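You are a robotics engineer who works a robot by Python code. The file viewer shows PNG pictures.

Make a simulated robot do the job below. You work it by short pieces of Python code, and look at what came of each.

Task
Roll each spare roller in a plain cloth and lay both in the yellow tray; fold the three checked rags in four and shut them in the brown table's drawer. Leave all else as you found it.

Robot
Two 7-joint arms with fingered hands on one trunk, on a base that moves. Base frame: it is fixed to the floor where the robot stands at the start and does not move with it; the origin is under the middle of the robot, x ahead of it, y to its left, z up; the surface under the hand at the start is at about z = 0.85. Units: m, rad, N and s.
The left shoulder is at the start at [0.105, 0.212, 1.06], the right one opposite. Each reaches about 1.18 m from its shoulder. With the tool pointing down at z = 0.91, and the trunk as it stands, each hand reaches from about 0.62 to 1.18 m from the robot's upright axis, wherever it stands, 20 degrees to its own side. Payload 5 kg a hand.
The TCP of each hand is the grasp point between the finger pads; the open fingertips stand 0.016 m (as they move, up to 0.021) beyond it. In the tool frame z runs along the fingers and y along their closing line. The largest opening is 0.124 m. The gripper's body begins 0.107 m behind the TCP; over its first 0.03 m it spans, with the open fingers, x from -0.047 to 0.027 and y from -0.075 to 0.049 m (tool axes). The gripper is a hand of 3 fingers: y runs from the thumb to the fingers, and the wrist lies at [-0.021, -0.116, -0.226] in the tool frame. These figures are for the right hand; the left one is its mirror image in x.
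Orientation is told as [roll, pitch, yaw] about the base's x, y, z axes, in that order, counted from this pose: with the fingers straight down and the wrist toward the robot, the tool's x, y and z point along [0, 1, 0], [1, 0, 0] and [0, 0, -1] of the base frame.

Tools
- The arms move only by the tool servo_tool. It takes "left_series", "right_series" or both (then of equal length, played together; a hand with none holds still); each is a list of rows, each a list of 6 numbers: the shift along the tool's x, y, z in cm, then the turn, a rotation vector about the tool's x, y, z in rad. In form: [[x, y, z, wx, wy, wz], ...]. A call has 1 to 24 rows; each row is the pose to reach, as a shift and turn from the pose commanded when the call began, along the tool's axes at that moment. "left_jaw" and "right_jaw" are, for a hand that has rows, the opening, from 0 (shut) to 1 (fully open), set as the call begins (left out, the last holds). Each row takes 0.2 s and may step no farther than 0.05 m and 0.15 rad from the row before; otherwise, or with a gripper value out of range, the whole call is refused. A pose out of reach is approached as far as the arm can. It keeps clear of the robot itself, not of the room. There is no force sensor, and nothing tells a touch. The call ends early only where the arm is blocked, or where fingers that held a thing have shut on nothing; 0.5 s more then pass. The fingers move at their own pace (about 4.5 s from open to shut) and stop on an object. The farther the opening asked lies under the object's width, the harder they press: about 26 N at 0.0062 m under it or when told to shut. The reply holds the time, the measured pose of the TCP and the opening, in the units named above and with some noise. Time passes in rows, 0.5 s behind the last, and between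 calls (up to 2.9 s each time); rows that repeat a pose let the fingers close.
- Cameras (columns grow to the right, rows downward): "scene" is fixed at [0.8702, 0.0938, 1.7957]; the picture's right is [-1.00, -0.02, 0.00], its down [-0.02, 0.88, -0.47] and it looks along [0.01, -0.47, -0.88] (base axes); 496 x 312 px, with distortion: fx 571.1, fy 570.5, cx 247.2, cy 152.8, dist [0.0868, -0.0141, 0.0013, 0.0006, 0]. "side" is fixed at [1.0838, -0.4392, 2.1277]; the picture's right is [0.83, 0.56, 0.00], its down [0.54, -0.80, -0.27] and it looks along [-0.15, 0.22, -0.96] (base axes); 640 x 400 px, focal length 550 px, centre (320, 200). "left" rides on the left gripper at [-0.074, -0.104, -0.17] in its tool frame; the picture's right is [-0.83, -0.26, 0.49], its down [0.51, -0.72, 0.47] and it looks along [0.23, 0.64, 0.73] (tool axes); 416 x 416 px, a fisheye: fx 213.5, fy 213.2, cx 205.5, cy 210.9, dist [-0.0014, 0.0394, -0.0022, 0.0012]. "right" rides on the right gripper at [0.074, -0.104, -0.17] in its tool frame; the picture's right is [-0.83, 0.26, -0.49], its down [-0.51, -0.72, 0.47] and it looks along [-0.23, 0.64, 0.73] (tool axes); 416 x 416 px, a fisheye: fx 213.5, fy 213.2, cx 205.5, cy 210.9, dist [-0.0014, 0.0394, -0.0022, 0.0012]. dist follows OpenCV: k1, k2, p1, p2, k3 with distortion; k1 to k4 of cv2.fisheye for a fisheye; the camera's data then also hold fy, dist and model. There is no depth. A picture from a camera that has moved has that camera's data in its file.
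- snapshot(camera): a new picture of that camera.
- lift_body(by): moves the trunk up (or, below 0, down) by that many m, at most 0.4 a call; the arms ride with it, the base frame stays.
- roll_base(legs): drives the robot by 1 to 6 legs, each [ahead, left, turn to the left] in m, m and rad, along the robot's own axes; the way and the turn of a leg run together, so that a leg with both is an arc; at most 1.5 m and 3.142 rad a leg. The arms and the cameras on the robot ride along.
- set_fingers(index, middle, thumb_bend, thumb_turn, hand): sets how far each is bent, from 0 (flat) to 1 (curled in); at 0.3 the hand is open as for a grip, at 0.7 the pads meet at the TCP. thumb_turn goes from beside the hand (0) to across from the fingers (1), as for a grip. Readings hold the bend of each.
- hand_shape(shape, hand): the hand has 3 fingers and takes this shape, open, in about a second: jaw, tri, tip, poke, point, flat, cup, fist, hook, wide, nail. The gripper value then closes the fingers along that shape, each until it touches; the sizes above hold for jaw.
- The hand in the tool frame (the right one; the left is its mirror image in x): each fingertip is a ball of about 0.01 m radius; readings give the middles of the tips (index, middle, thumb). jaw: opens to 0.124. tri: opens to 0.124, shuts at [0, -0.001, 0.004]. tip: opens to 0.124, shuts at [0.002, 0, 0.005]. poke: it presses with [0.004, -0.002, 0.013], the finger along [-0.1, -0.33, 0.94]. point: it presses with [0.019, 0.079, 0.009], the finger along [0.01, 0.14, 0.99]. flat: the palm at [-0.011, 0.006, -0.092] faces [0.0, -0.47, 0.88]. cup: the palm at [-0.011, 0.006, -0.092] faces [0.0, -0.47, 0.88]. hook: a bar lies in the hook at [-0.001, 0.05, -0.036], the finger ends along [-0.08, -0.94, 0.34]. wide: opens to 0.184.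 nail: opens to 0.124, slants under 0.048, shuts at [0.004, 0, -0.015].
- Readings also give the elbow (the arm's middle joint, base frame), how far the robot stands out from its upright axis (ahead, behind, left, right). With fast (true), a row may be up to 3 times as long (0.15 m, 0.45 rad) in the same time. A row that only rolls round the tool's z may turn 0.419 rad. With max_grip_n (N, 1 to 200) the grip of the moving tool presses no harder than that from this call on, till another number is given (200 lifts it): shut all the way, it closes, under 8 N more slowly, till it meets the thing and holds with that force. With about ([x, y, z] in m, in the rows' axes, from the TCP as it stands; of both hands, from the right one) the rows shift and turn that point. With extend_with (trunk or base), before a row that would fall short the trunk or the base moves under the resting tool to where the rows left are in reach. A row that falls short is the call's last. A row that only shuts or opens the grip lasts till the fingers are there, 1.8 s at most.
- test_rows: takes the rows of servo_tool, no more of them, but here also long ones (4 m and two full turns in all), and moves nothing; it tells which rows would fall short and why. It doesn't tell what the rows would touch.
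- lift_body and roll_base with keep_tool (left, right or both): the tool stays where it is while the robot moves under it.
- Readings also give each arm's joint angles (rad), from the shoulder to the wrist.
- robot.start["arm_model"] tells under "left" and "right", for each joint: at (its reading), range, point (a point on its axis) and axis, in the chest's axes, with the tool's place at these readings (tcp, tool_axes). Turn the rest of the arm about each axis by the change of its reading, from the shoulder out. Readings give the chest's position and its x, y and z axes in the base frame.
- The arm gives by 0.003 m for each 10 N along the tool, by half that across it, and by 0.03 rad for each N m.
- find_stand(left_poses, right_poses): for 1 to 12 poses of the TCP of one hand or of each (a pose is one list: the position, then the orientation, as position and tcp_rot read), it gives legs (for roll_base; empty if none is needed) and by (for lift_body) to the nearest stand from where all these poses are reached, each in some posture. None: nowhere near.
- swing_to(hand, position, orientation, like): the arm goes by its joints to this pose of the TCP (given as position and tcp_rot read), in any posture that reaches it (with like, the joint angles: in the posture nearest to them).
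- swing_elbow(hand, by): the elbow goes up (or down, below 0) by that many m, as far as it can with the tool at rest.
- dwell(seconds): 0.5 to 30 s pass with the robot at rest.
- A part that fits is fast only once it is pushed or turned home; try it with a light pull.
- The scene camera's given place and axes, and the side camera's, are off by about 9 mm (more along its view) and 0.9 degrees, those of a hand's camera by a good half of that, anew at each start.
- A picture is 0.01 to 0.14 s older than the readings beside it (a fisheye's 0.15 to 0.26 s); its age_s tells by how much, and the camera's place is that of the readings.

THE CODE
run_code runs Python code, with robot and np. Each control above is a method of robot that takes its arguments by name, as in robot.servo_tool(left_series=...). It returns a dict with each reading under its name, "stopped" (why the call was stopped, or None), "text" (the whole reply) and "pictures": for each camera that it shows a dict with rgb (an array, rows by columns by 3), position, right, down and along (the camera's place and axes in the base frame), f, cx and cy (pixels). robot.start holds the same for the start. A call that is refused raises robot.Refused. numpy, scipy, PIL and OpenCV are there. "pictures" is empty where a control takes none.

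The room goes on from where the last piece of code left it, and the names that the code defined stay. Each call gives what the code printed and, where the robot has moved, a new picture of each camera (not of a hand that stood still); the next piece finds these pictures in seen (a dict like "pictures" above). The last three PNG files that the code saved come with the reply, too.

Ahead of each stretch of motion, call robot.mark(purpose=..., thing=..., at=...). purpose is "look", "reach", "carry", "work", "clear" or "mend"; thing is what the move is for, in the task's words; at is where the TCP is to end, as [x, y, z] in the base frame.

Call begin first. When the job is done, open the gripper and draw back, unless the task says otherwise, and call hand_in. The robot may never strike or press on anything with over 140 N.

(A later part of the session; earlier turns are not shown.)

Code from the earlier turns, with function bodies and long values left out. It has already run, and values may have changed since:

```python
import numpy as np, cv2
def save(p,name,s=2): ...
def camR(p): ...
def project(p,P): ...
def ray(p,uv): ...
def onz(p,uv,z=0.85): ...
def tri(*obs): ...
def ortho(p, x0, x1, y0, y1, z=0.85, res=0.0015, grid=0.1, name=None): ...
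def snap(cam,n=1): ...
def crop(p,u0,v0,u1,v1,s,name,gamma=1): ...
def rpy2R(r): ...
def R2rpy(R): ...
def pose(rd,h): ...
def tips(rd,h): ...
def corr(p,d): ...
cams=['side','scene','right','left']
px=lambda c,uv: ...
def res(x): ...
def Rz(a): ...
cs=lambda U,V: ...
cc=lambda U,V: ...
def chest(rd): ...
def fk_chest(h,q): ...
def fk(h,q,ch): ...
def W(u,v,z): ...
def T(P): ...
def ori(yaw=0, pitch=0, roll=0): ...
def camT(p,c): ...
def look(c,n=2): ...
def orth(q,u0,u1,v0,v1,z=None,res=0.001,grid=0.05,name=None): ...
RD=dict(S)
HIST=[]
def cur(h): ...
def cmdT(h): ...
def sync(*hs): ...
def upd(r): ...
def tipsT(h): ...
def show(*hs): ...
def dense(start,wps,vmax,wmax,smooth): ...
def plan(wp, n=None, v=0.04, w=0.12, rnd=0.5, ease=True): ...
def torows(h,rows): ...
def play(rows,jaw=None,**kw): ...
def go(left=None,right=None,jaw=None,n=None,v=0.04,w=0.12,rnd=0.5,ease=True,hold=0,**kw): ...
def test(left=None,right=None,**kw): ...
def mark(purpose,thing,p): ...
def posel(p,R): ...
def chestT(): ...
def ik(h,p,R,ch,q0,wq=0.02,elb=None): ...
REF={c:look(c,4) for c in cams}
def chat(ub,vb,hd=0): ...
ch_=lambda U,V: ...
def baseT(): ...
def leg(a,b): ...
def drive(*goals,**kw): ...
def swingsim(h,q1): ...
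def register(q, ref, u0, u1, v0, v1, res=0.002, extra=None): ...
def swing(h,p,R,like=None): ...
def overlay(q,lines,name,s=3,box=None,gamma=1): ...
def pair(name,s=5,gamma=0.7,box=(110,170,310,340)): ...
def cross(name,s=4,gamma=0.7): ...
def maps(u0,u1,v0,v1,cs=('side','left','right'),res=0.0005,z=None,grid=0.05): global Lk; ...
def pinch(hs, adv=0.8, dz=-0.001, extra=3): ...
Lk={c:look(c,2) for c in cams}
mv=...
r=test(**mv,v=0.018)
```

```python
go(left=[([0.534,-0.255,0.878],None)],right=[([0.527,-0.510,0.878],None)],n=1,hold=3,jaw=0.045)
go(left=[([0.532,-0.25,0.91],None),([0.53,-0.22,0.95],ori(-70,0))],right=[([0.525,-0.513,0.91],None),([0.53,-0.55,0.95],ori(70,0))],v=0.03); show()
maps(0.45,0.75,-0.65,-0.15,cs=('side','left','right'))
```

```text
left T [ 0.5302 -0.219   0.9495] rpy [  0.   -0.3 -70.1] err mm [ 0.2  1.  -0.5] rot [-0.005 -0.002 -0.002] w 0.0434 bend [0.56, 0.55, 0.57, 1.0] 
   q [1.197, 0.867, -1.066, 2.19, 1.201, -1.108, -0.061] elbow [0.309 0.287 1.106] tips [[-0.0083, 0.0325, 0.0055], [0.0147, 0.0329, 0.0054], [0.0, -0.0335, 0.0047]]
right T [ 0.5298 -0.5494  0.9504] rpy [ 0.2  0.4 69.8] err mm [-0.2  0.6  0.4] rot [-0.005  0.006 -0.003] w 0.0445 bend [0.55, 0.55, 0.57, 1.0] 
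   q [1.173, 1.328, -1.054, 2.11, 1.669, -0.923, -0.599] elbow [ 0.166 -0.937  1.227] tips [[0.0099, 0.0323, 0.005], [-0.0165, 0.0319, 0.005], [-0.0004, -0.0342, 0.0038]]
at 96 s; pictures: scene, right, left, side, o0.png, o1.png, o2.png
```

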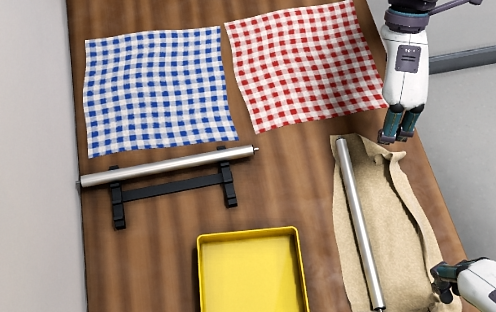

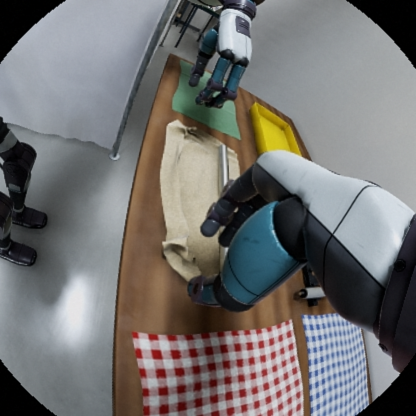

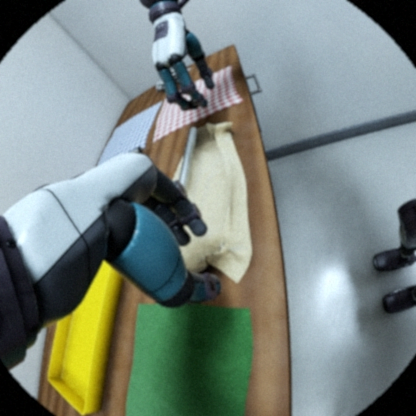

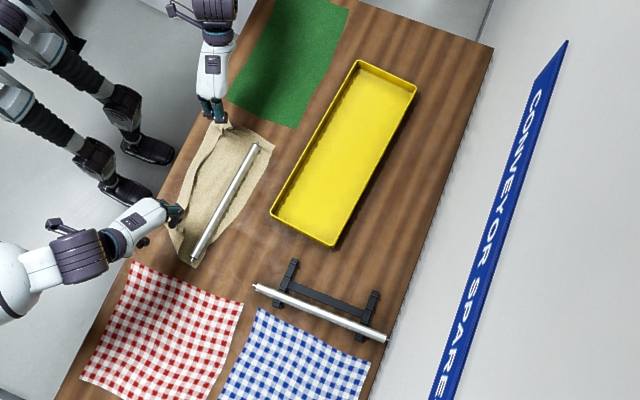

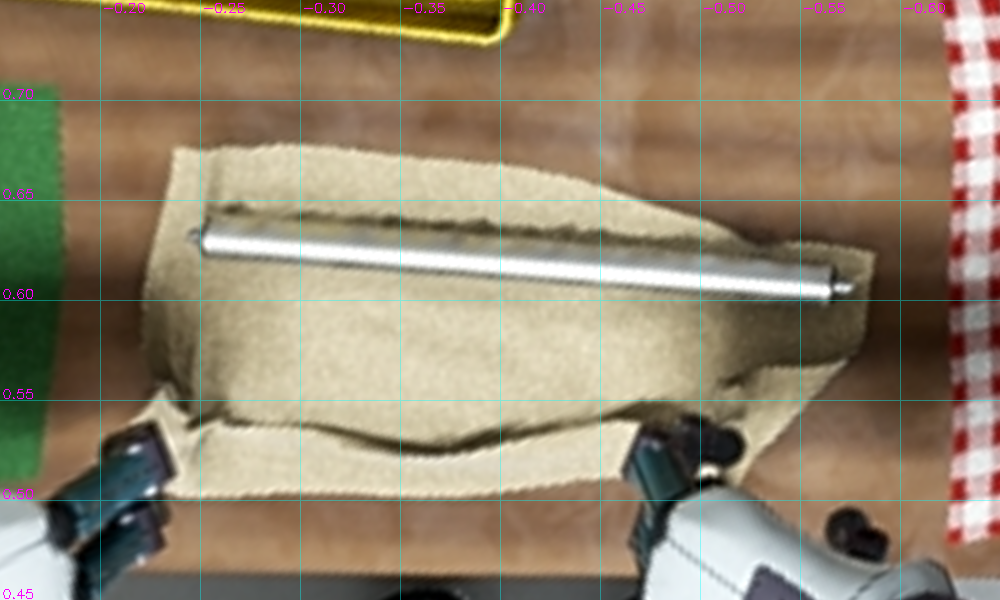

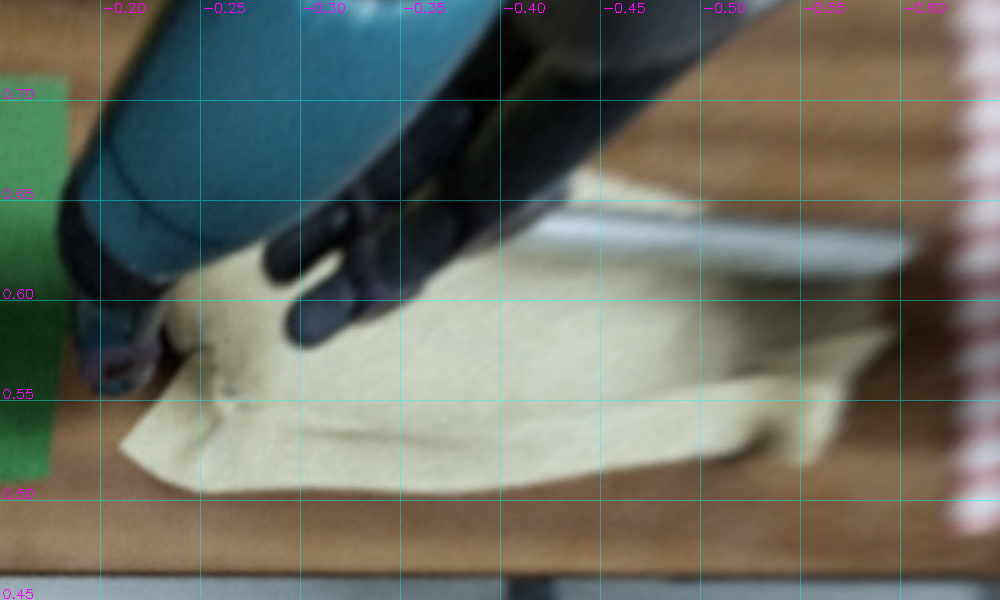

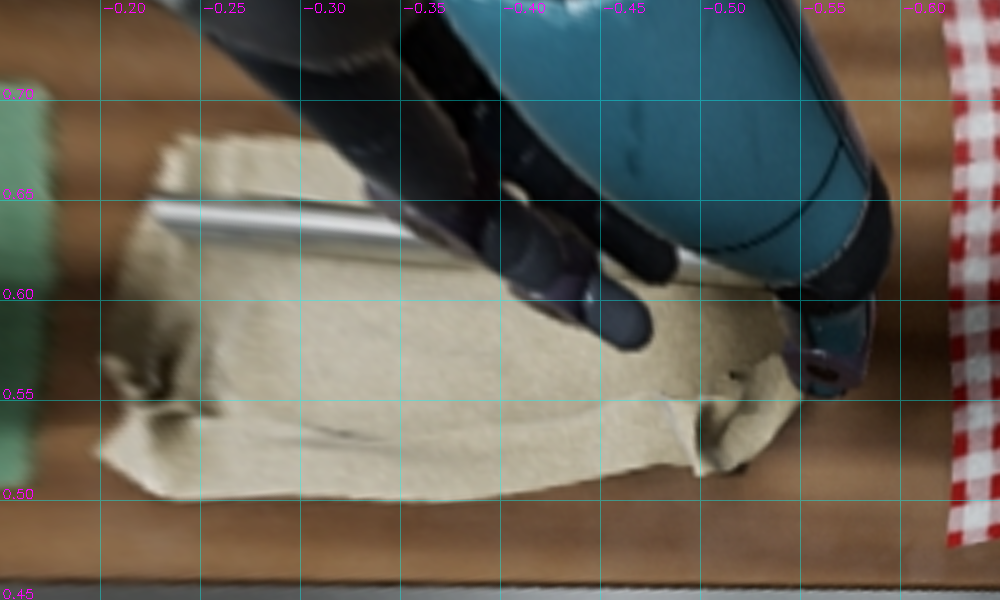

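```python
qr=look('right',3); overlay(qr,[],'c1.png',s=5,box=(0,0,220,280),gamma=0.8)
print('post foot',onz(qr,(114.5,157),0))
o,d=ray(qr,(168,5)); f=onz(qr,(114.5,157),0); t=np.dot(f[:2]-o[:2],d[:2])/np.dot(d[:2],d[:2]); print('post up',o+d*t)
for uv in [(110,149),(70,137),(30,128),(2,120)]:
    print(uv,[onz(qr,uv,z).round(3) for z in (0,0.1,0.2)])
for uv in [(238,33),(215,28),(180,22),(140,0)]:
    print('side',uv,[onz(REF['side'],uv,z).round(3) for z in (0,0.1,0.2)])
print(max(T(h['left_elbow'])[1] for h in HIST[2:]),[T(h['left_elbow']).round(2) for h in HIST[2:6]])
```

```text
post foot [0.3883 0.4199 0.    ]
post up [0.3754 0.4192 0.9935]
(110, 149) [array([0.339, 0.483, 0.   ]), array([0.347, 0.385, 0.1  ]), array([0.355, 0.287, 0.2  ])]
(70, 137) [array([0.032, 0.495, 0.   ]), array([0.067, 0.396, 0.1  ]), array([0.102, 0.297, 0.2  ])]
(30, 128) [array([-0.281,  0.486,  0.   ]), array([-0.218,  0.388,  0.1  ]), array([-0.154,  0.29 ,  0.2  ])]
(2, 120) [array([-0.523,  0.499,  0.   ]), array([-0.439,  0.399,  0.1  ]), array([-0.354,  0.3  ,  0.2  ])]
side (238, 33) [array([0.124, 0.465, 0.   ]), array([0.164, 0.412, 0.1  ]), array([0.204, 0.36 , 0.2  ])]
side (215, 28) [array([0.02, 0.45, 0.  ]), array([0.065, 0.398, 0.1  ]), array([0.109, 0.346, 0.2  ])]
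side (180, 22) [array([-0.136,  0.42 ,  0.   ]), array([-0.084,  0.37 ,  0.1  ]), array([-0.032,  0.319,  0.2  ])]
side (140, 0) [array([-0.352,  0.456,  0.   ]), array([-0.29 ,  0.403,  0.1  ]), array([-0.228,  0.351,  0.2  ])]
0.35194822007709103 [array([0.49, 0.11, 1.26]), array([0.22, 0.35, 1.13]), array([0.22, 0.35, 1.13]), array([0.22, 0.35, 1.13])]
at 96 s; pictures: c1.png
```

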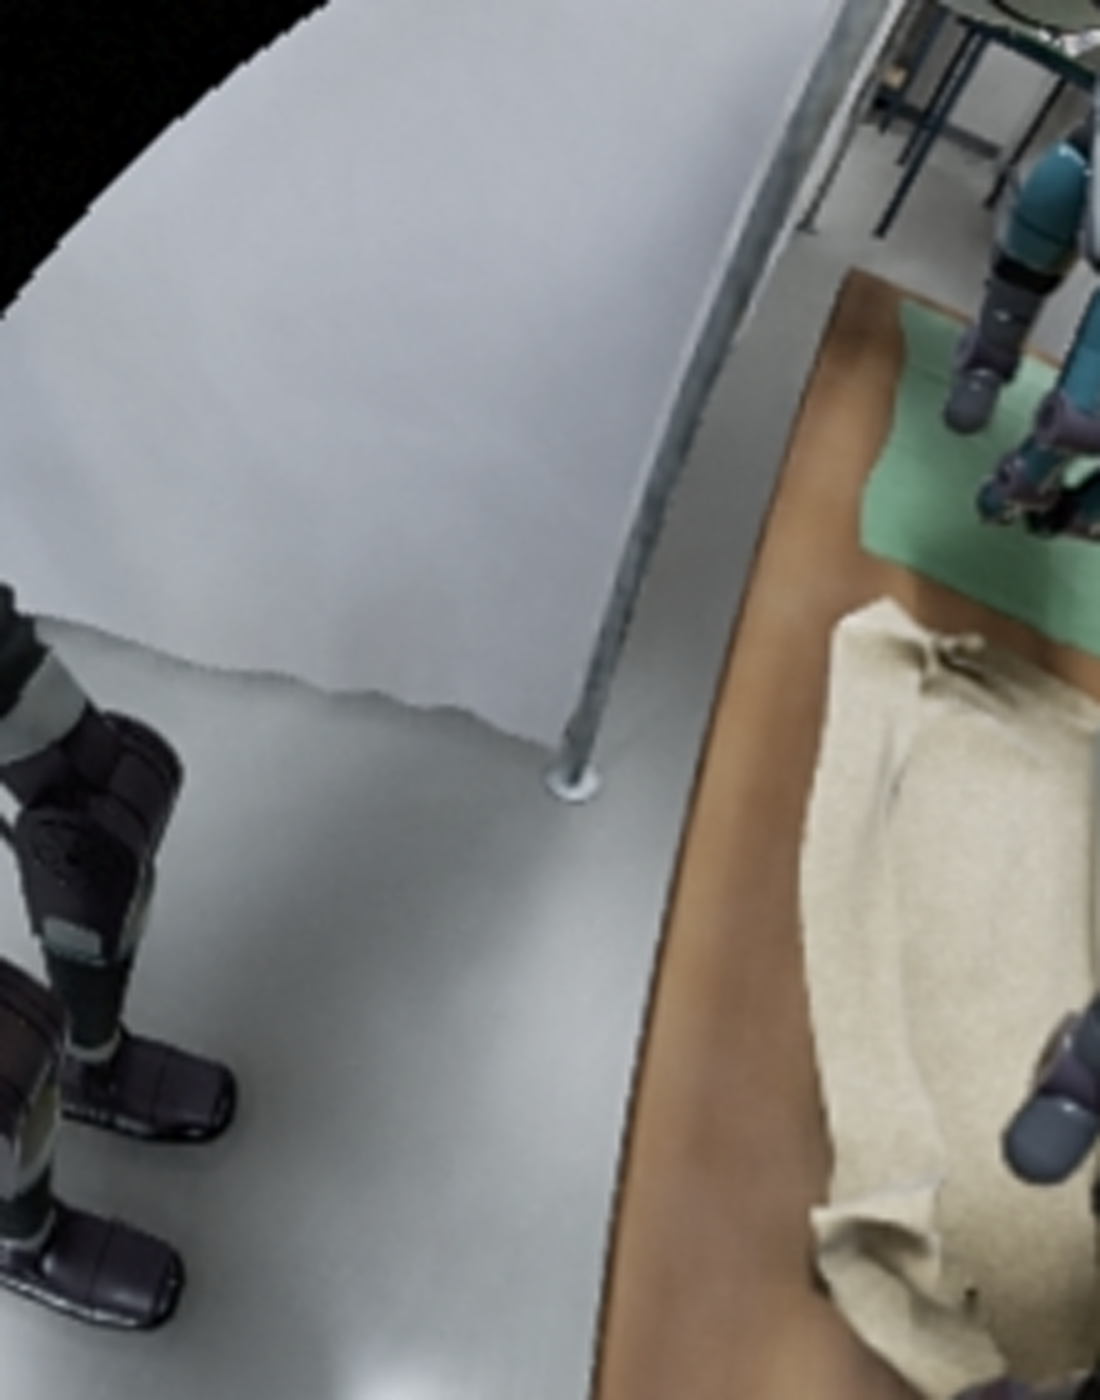

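```python
mark('mend','spare roller',[0.6235,-0.4105,0.871])
go(right=[([0.59,-0.45,0.935],ori(15,0)),([0.6235,-0.4105,0.90],ori(-4.2,0.7)),([0.6235,-0.4105,0.8705],None)],v=0.03,jaw=0.036)
go(right=[([0.6235,-0.4105,0.8705],None)],n=1,jaw=0.0); show('right')
go(right=[([0.626,-0.4105,0.895],None)],n=3); show('right')
Lk={c:look(c,2) for c in cams}
crop(Lk['right'],0,110,330,360,4,'c1.png',0.7)
```

```text
right T [ 0.6229 -0.4099  0.8709] rpy [-0.2 -0.5 -4.4] err mm [-0.6  0.6  0.4] rot [-0.004  0.004 -0.003] w 0.0113 bend [0.7, 0.69, 0.61, 1.0] 
   q [1.086, 0.824, -1.112, 2.129, 0.401, -1.452, 1.223] elbow [ 0.294 -0.81   1.067] tips [[0.0071, 0.0103, 0.0042], [-0.0157, 0.0114, 0.0049], [-0.0014, -0.0239, 0.0038]]
right T [ 0.6264 -0.4096  0.8943] rpy [-0.3 -0.6 -4.3] err mm [ 0.4  0.9 -0.7] rot [-0.005  0.003 -0.002] w 0.0094 bend [0.69, 0.7, 0.61, 1.0] 
   q [1.126, 0.829, -1.105, 2.149, 0.442, -1.484, 1.218] elbow [ 0.303 -0.812  1.077] tips [[0.0071, 0.0103, 0.0042], [-0.0157, 0.0108, 0.0048], [-0.0014, -0.0239, 0.0038]]
at 102 s; pictures: scene, right, side, c1.png
```

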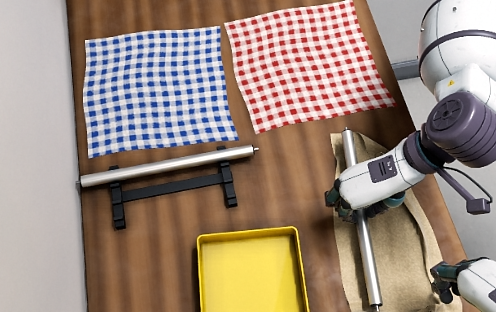

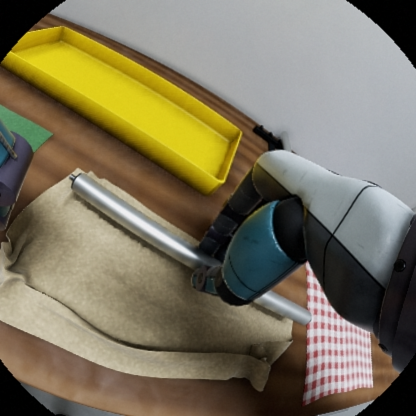

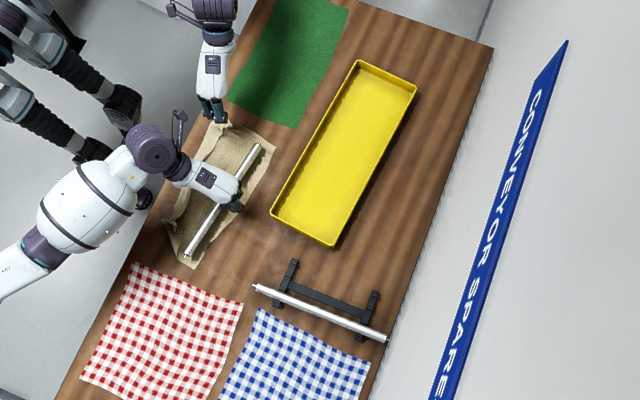

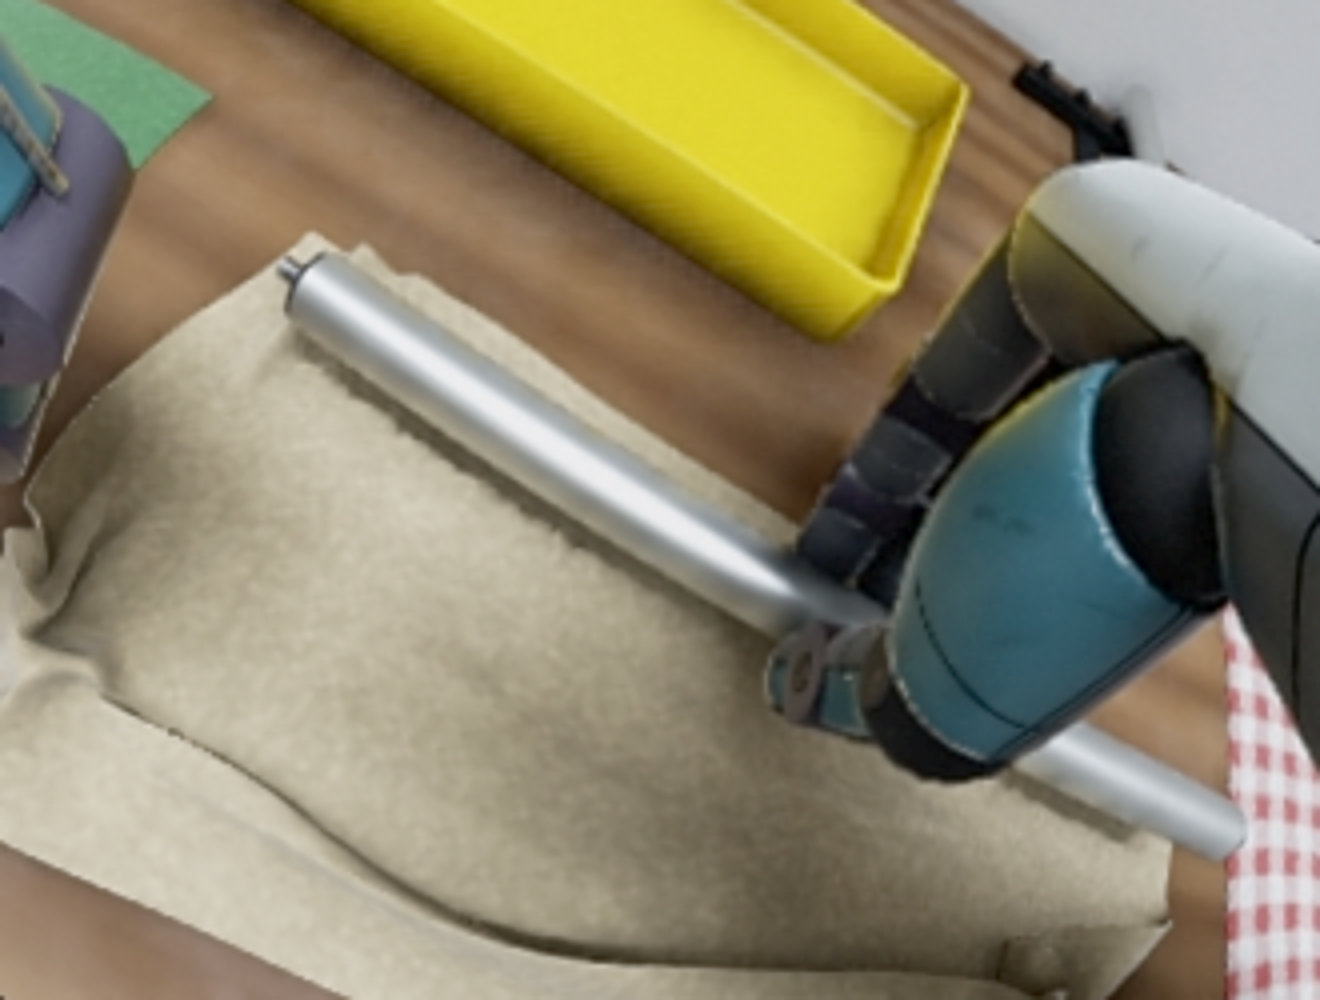

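```python
mark('mend','spare roller',[0.845,-0.232,0.872])
mv=dict(right=[([0.66,-0.39,0.935],ori(-4.5,0.7)),([0.82,-0.25,0.94],ori(-6,0.7)),([0.845,-0.232,0.90],None),([0.845,-0.232,0.872],None)],
        left=[([0.53,-0.21,0.955],None),([0.52,-0.18,0.96],ori(-80,0)),([0.52,-0.18,0.96],None),([0.52,-0.18,0.96],None)])
r=test(**mv,v=0.03)
if 'fall short' not in r['text']:
    go(**mv,v=0.03); show()
    maps(0.45,0.75,-0.65,-0.15,cs=('side',))
```

```text
14 rows: every row is in reach
left fingertips at the last pose, as now bent (base frame): [[0.552, -0.098, 0.955], [0.574, -0.09, 0.955], [0.535, -0.034, 0.956]]
right fingertips at the last pose, as now bent (base frame): [[0.886, -0.042, 0.866], [0.889, -0.065, 0.867], [0.853, -0.054, 0.866]]
left T [ 0.5198 -0.1791  0.9598] rpy [  0.1   0.1 -79.9] err mm [-0.2  0.9 -0.2] rot [ 0.002 -0.002  0.002] w 0.0434 bend [0.56, 0.55, 0.57, 1.0] 
   q [1.21, 0.946, -1.045, 2.176, 1.405, -1.115, -0.33] elbow [0.29  0.312 1.129] tips [[-0.0083, 0.0325, 0.0055], [0.0147, 0.0329, 0.0054], [0.0, -0.0335, 0.0047]]
right T [ 0.8463 -0.2324  0.8761] rpy [-0.4 -0.7 -5.9] err mm [ 1.3 -0.4  4.1] rot [-0.007  0.001  0.002] w 0.0094 bend [0.69, 0.69, 0.61, 1.0] 
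   q [1.349, 0.286, -1.162, 1.391, 0.415, -1.361, 1.094] elbow [ 0.45  -0.584  1.074] tips [[0.0095, 0.0087, 0.0047], [-0.0159, 0.0115, 0.0055], [-0.0004, -0.0241, 0.0027]]
at 105 s; pictures: scene, right, left, side, o0.png
```

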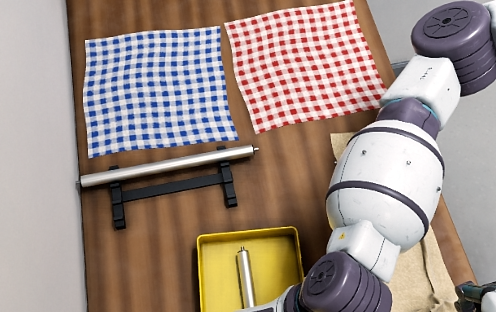

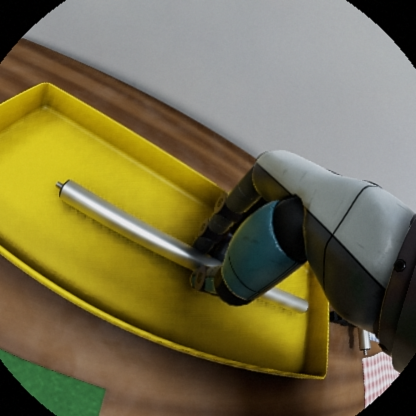

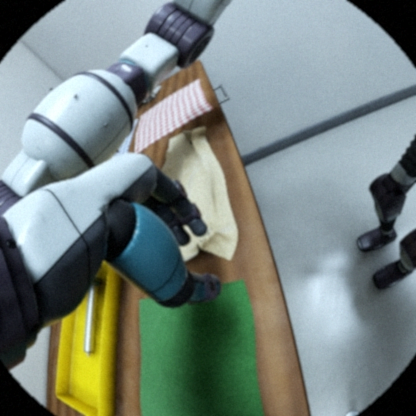

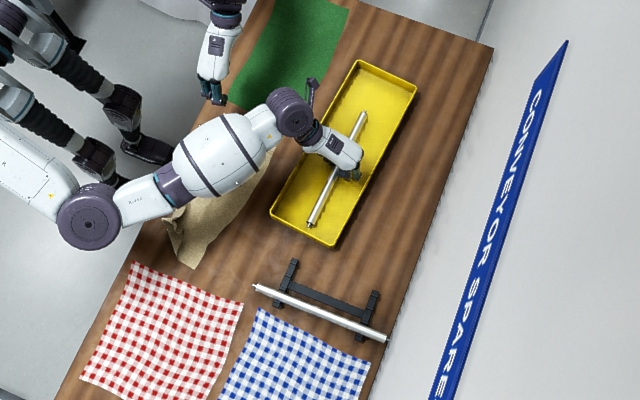

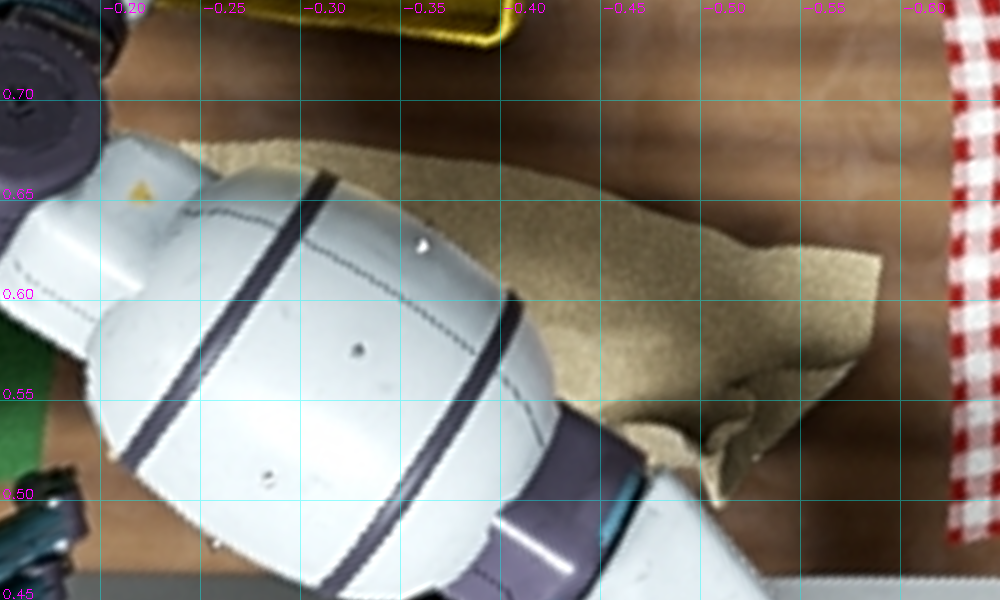

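```python
go(right=[([0.845,-0.232,0.877],None)],n=1,jaw=0.028)
mark('mend','plain beige cloth',[0.611,-0.549,0.867])
mv=dict(right=[([0.843,-0.234,0.92],None),([0.76,-0.40,0.95],ori(30,1)),([0.63,-0.535,0.925],ori(80,1.3)),([0.611,-0.549,0.89],ori(90,1.3))],
        left=[([0.52,-0.18,0.96],None),([0.53,-0.19,0.96],None),([0.63,-0.26,0.93],ori(-88,1.3)),([0.664,-0.277,0.89],ori(-90,1.3))])
r=test(**mv)
if 'fall short' not in r['text']:
    go(**mv,jaw=0.045); show()
    maps(0.55,0.75,-0.65,-0.18,cs=('left','right'),res=0.0004)
```

```text
17 rows: every row is in reach
left fingertips at the last pose, as now bent (base frame): [[0.707, -0.163, 0.885], [0.73, -0.16, 0.885], [0.701, -0.097, 0.885]]
right fingertips at the last pose, as now bent (base frame): [[0.7, -0.398, 0.885], [0.725, -0.392, 0.885], [0.718, -0.434, 0.886]]
left T [ 0.6641 -0.2767  0.8901] rpy [ -0.   -1.2 -89.9] err mm [0.1 0.3 0.1] rot [0.002 0.    0.002] w 0.0434 bend [0.56, 0.55, 0.57, 1.0] 
   q [1.29, 0.578, -1.115, 1.651, 1.484, -1.155, -0.712] elbow [0.395 0.176 1.081] tips [[-0.0083, 0.0325, 0.0055], [0.0147, 0.0329, 0.0054], [0.0, -0.0335, 0.0047]]
right T [ 0.6102 -0.5482  0.8911] rpy [ 0.2 -1.3 89.7] err mm [-0.8  0.8  1.1] rot [ 0.     0.003 -0.005] w 0.0445 bend [0.55, 0.56, 0.56, 1.0] 
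   q [1.185, 1.075, -1.04, 1.747, 1.826, -1.157, -1.121] elbow [ 0.249 -0.887  1.157] tips [[0.0085, 0.0323, 0.0046], [-0.0153, 0.0317, 0.0049], [0.0001, -0.034, 0.0042]]
at 110 s; pictures: scene, right, left, side, o0.png, o1.png
```

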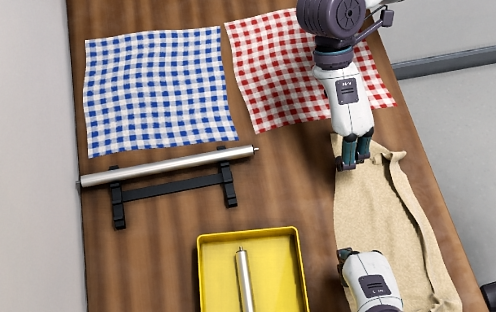

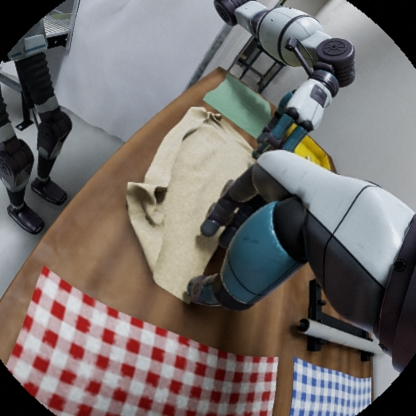

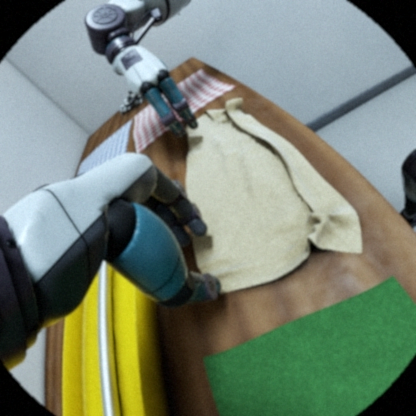

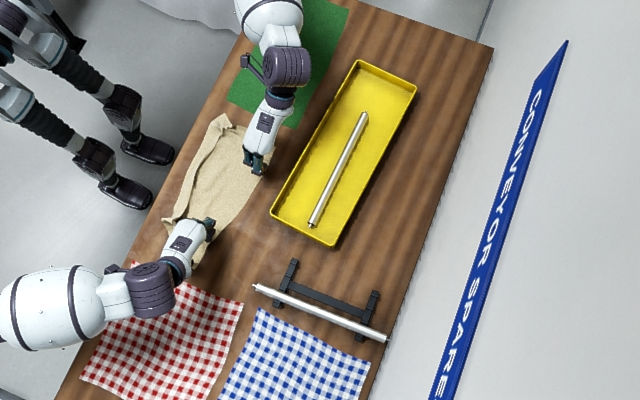

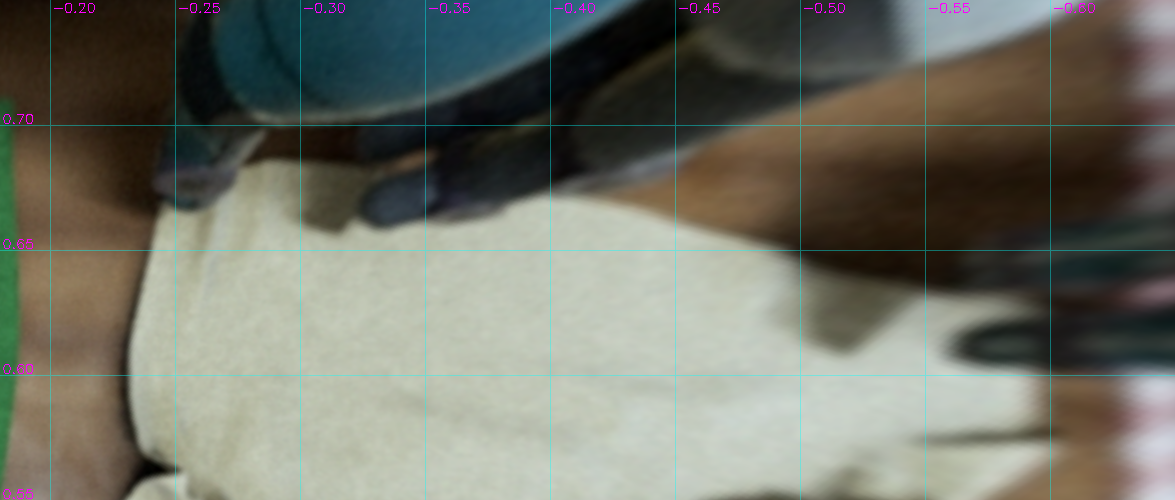

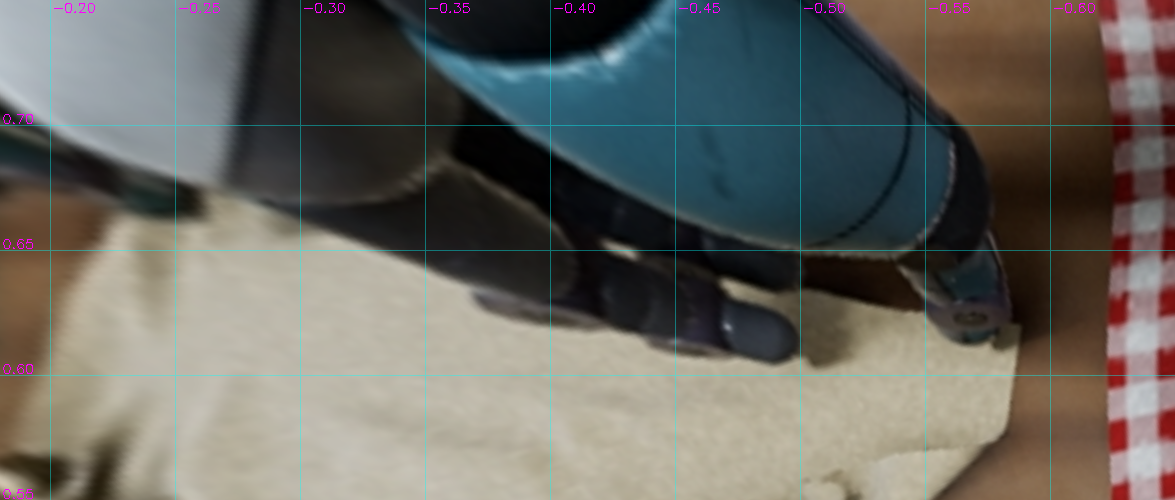

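```python
go(left=[([0.667,-0.282,0.8675],None)],right=[([0.610,-0.546,0.866],None)],n=3); show()
pinch(('left','right')); show()
go(left=[([0.655,-0.290,0.91],ori(-90,0))],right=[([0.615,-0.532,0.91],ori(90,0))],n=4); show()
Lk={c:look(c,2) for c in cams}
crop(Lk['right'],60,40,300,370,3,'c1.png',0.8); crop(Lk['left'],110,40,350,370,3,'c2.png',0.8)
```

```text
left T [ 0.6667 -0.2812  0.8703] rpy [  0.2  -1.  -89.9] err mm [-0.3  0.8  2.8] rot [ 0.005 -0.004  0.002] w 0.0437 bend [0.56, 0.55, 0.57, 1.0] 
   q [1.272, 0.56, -1.122, 1.62, 1.466, -1.138, -0.733] elbow [0.394 0.17  1.073] tips [[-0.0083, 0.0325, 0.0055], [0.0147, 0.0329, 0.0054], [0.0, -0.0335, 0.0047]]
right T [ 0.6085 -0.5453  0.8691] rpy [ 0.2 -1.  89.7] err mm [-1.5  0.7  3.1] rot [-0.005  0.003 -0.005] w 0.0448 bend [0.55, 0.56, 0.55, 1.0] 
   q [1.159, 1.059, -1.049, 1.73, 1.805, -1.138, -1.133] elbow [ 0.249 -0.883  1.147] tips [[0.0085, 0.0323, 0.0046], [-0.0153, 0.0317, 0.0049], [-0.001, -0.0334, 0.0035]]
left T [ 0.6674 -0.2977  0.8709] rpy [  0.2  -0.9 -89.8] err mm [0.4 1.8 4.4] rot [ 0.007 -0.004  0.003] w 0.0 bend [0.7, 0.71, 0.7, 1.0] 
   q [1.278, 0.531, -1.129, 1.609, 1.449, -1.138, -0.71] elbow [0.401 0.157 1.071] tips [[-0.0089, 0.0051, 0.005], [0.0164, 0.0028, 0.0058], [0.0017, -0.0127, 0.005]]
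right T [ 0.609  -0.5282  0.8697] rpy [ 0.2 -0.9 89.6] err mm [-1.  -0.1  4.7] rot [-0.007  0.003 -0.006] w 0.0 bend [0.7, 0.71, 0.7, 1.0] 
   q [1.166, 1.038, -1.052, 1.744, 1.778, -1.133, -1.094] elbow [ 0.256 -0.878  1.142] tips [[0.0091, 0.0037, 0.0047], [-0.0158, 0.0022, 0.0046], [-0.0007, -0.0127, 0.0041]]
left T [ 0.6554 -0.2895  0.9106] rpy [  0.1   0.  -89.9] err mm [0.4 0.5 0.6] rot [ 0.    -0.002  0.002] w 0.0 bend [0.71, 0.71, 0.7, 1.0] 
   q [1.323, 0.567, -1.126, 1.693, 1.461, -1.18, -0.641] elbow [0.404 0.173 1.09 ] tips [[-0.0098, 0.0019, 0.0035], [0.0171, 0.0031, 0.0056], [0.0017, -0.0055, 0.0035]]
right T [ 0.6146 -0.5315  0.9109] rpy [ 0.   0.1 89.7] err mm [-0.4  0.5  0.9] rot [-0.002  0.    -0.005] w 0.0 bend [0.7, 0.72, 0.7, 1.0] 
   q [1.229, 1.058, -1.047, 1.778, 1.789, -1.18, -1.045] elbow [ 0.26  -0.882  1.16 ] tips [[0.009, 0.0017, 0.005], [-0.0144, 0.0012, 0.0042], [-0.0012, -0.0107, 0.0034]]
at 115 s; pictures: scene, right, left, side, c1.png, c2.png
```

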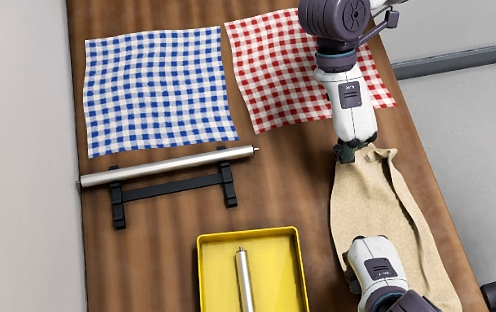

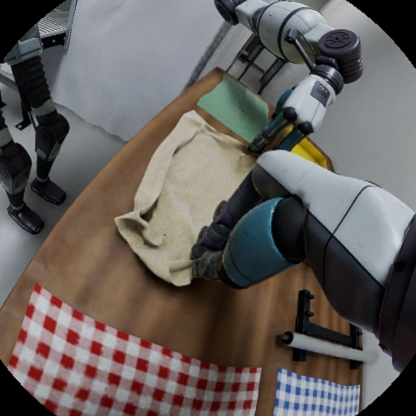

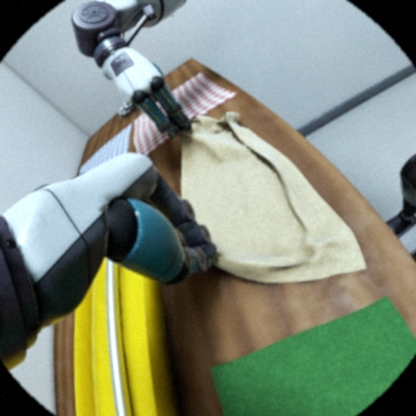

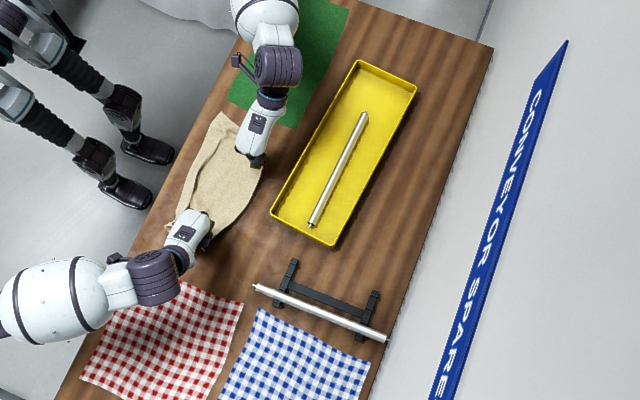

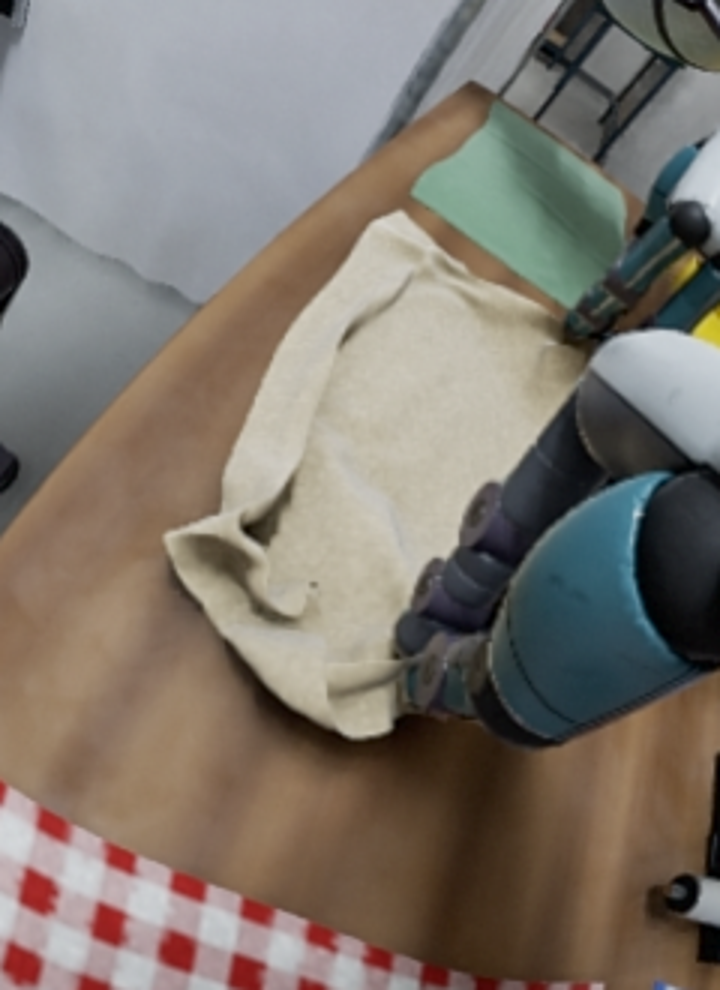

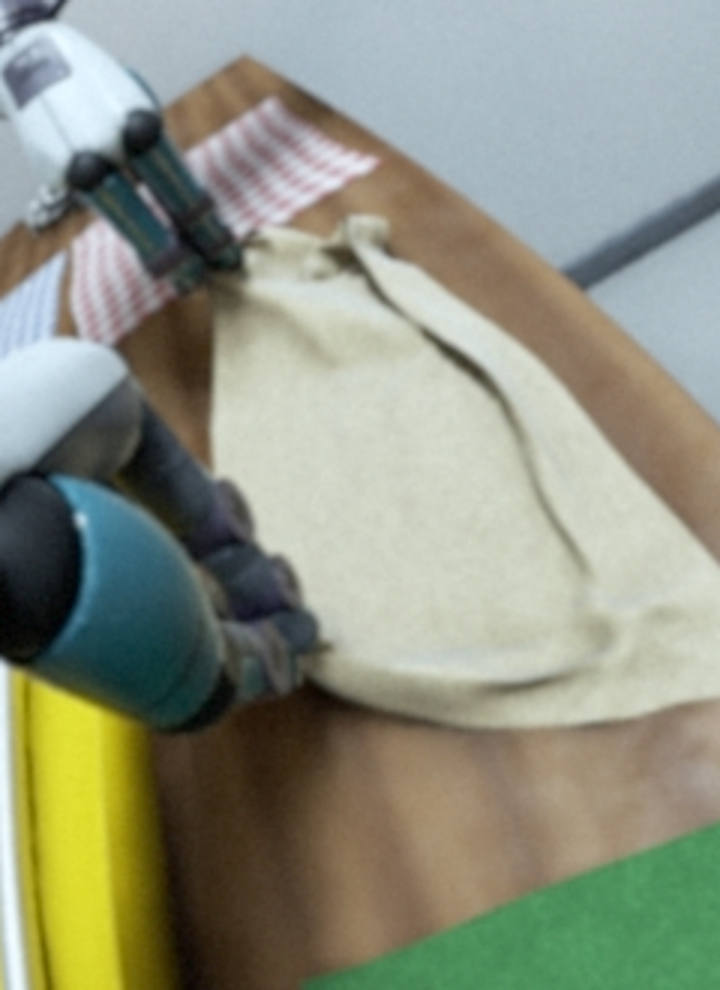

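```python
mark('mend','plain beige cloth',[0.49,-0.525,1.08])
drive((0.0,-0.36,0),keep_tool='both'); show()
go(left=[([0.58,-0.280,1.0],None),([0.49,-0.278,1.085],None)],right=[([0.57,-0.524,1.0],None),([0.49,-0.524,1.085],None)],v=0.035); show()
Lk={c:look(c,2) for c in cams}
save(Lk['right'],'c1.png',2.5); save(Lk['left'],'c2.png',2.5)
```

```text
legs [[-0.0, -0.092, 0.002]] now [-0.003 -0.359 -0.002] [0.74, 0.26, 0.6, 0.67]
left T [ 0.6552 -0.2882  0.9095] rpy [  0.1   0.1 -89.8] err mm [0. 0. 0.] rot [0. 0. 0.] w 0.0 bend [0.71, 0.71, 0.7, 1.0] 
   q [1.292, 0.716, -1.082, 1.723, 1.555, -1.192, -0.763] elbow [0.366 0.141 1.103] tips [[-0.0098, 0.0019, 0.0035], [0.0164, 0.0043, 0.006], [0.0033, -0.0041, 0.0017]]
right T [ 0.6146 -0.531   0.9101] rpy [-0.   0.1 89.8] err mm [0. 0. 0.] rot [0. 0. 0.] w 0.0 bend [0.7, 0.72, 0.7, 1.0] 
   q [1.264, 0.939, -1.094, 1.829, 1.674, -1.147, -0.867] elbow [ 0.303 -0.94   1.138] tips [[0.009, 0.0017, 0.005], [-0.0144, 0.0012, 0.0042], [-0.0012, -0.0107, 0.0034]]
left T [ 0.4906 -0.2779  1.085 ] rpy [  0.1   0.  -89.8] err mm [0.6 0.1 0. ] rot [-0.002 -0.    -0.   ] w 0.0 bend [0.71, 0.7, 0.7, 1.0] 
   q [1.395, 0.929, -0.963, 2.244, 1.662, -1.288, -0.365] elbow [0.325 0.216 1.175] tips [[-0.0097, 0.003, 0.0055], [0.0135, 0.0061, 0.0069], [0.0011, -0.0041, 0.0019]]
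right T [ 0.4897 -0.5247  1.0848] rpy [ 0.   0.2 89.8] err mm [-0.3 -0.7 -0.2] rot [-0.002  0.    -0.   ] w 0.0 bend [0.7, 0.72, 0.7, 1.0] 
   q [1.395, 1.127, -0.969, 2.238, 1.799, -1.244, -0.548] elbow [ 0.26  -0.991  1.214] tips [[0.009, 0.0017, 0.005], [-0.0144, 0.0012, 0.0042], [-0.0012, -0.0107, 0.0034]]
at 121 s; pictures: scene, right, left, side, c1.png, c2.png
```

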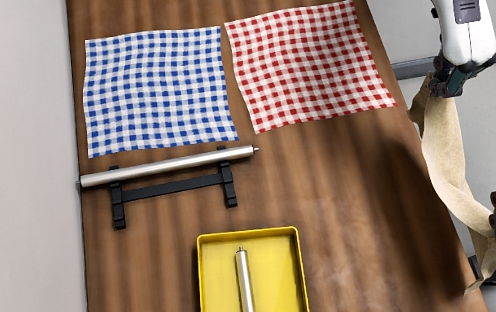

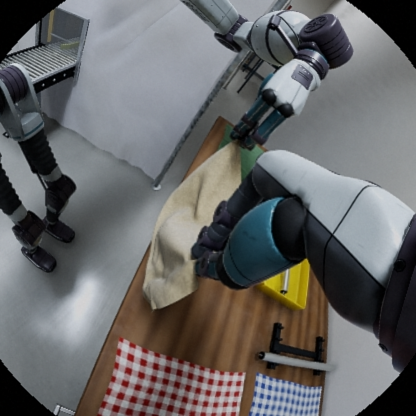

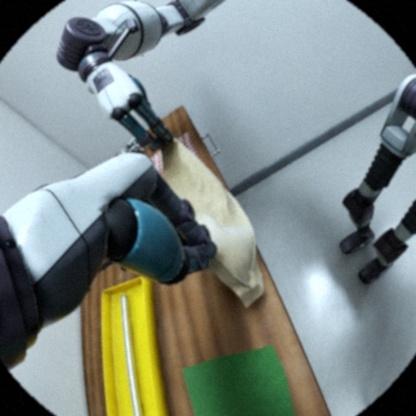

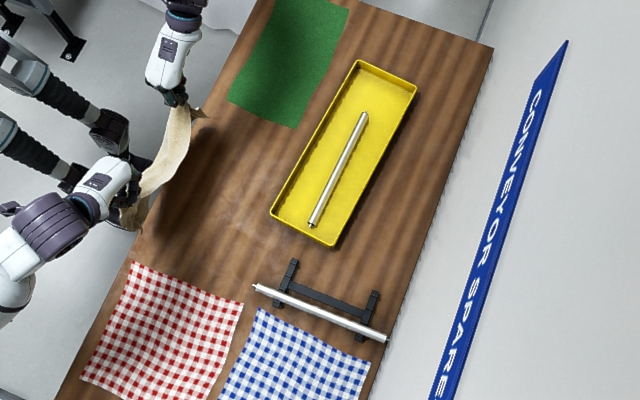

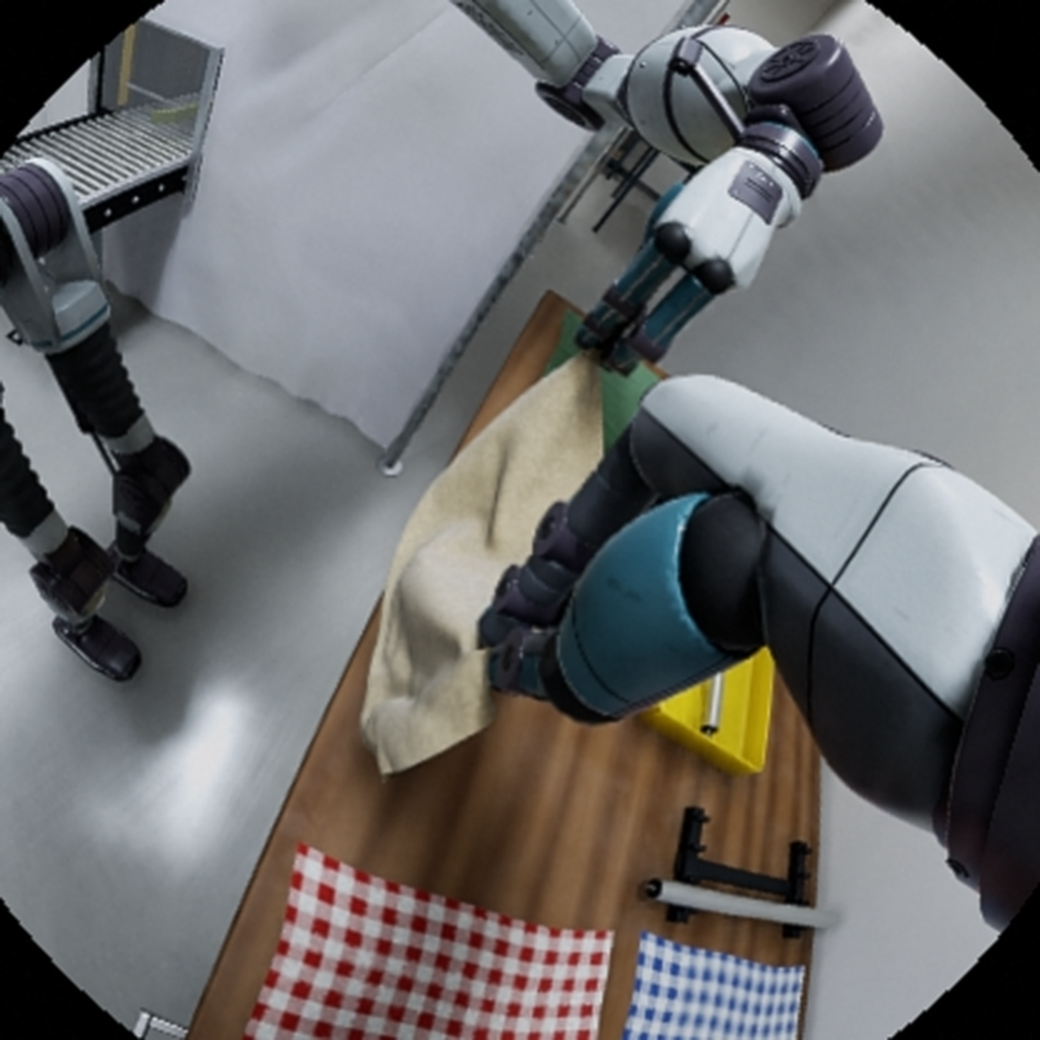

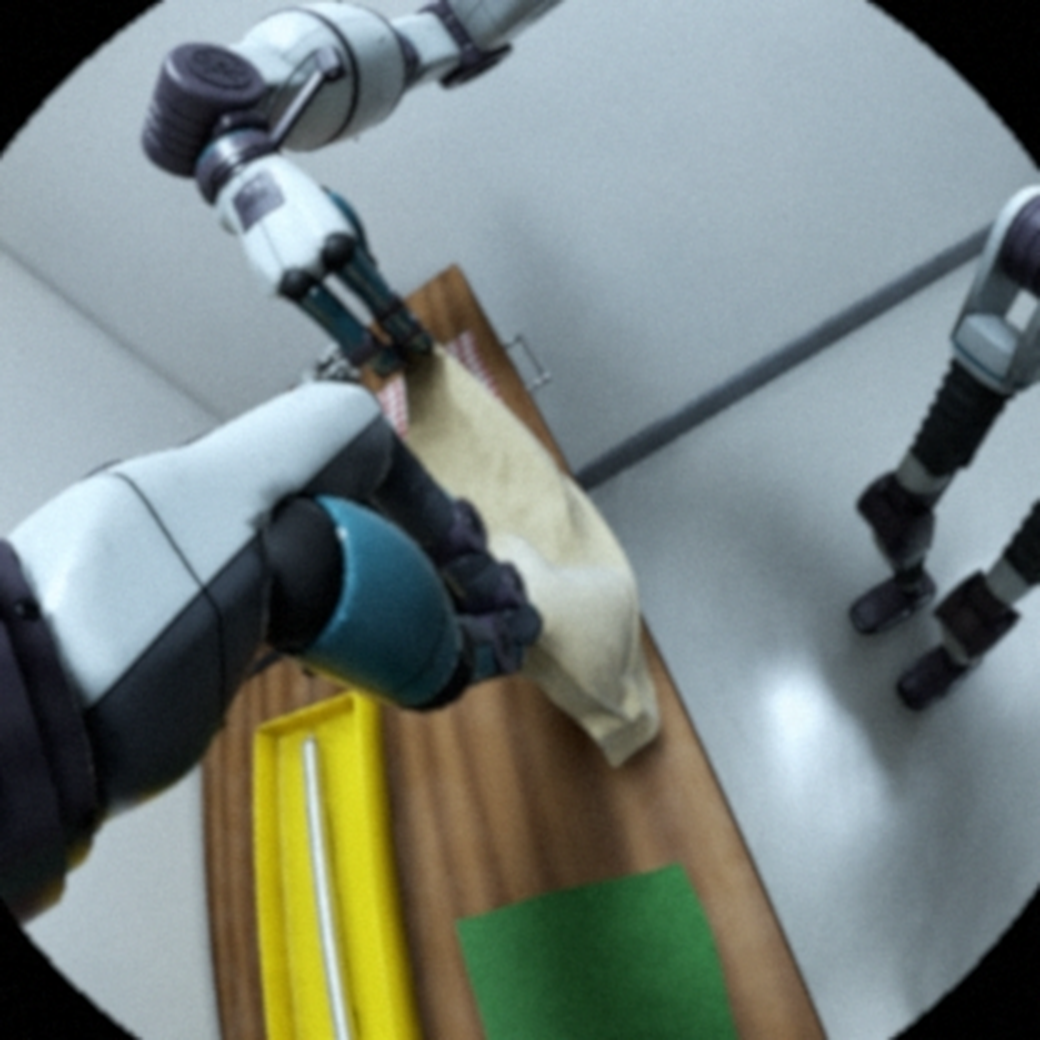

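```python
mark('mend','plain beige cloth',[0.668,-0.53,0.876])
mv=dict(left=[([0.45,-0.273,1.04],None),([0.452,-0.271,0.965],None),([0.52,-0.271,0.915],None),([0.60,-0.271,0.893],None),([0.668,-0.271,0.880],None)],
        right=[([0.45,-0.527,1.04],None),([0.452,-0.529,0.965],None),([0.52,-0.529,0.915],None),([0.60,-0.529,0.893],None),([0.668,-0.529,0.880],None)])
r=test(**mv,v=0.025)
if 'fall short' not in r['text']:
    go(**mv,v=0.025); show()
    maps(0.43,0.73,-0.65,-0.15,cs=('side','left','right'))
```

```text
17 rows: every row is in reach
left fingertips at the last pose, as now bent (base frame): [[0.702, -0.13, 0.875], [0.726, -0.128, 0.873], [0.711, -0.121, 0.878]]
right fingertips at the last pose, as now bent (base frame): [[0.755, -0.377, 0.875], [0.778, -0.373, 0.876], [0.767, -0.388, 0.876]]
left T [ 0.6679 -0.2718  0.8805] rpy [  0.    0.1 -89.8] err mm [-0.1 -0.8  0.5] rot [-0.     0.002  0.   ] w 0.0 bend [0.71, 0.7, 0.7, 1.0] 
   q [1.264, 0.714, -1.08, 1.658, 1.562, -1.18, -0.841] elbow [0.359 0.14  1.093] tips [[-0.0097, 0.003, 0.0055], [0.0135, 0.0061, 0.0069], [0.0011, -0.0041, 0.0019]]
right T [ 0.6676 -0.5297  0.8805] rpy [ 0.  -0.1 89.8] err mm [-0.4 -0.7  0.5] rot [ 0.002 -0.    -0.   ] w 0.0 bend [0.7, 0.72, 0.7, 1.0] 
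   q [1.281, 0.845, -1.108, 1.649, 1.682, -1.161, -0.965] elbow [ 0.333 -0.909  1.123] tips [[0.009, 0.0017, 0.005], [-0.0144, 0.0012, 0.0042], [-0.0012, -0.0107, 0.0034]]
at 125 s; pictures: scene, right, left, side, o0.png, o1.png, o2.png
```

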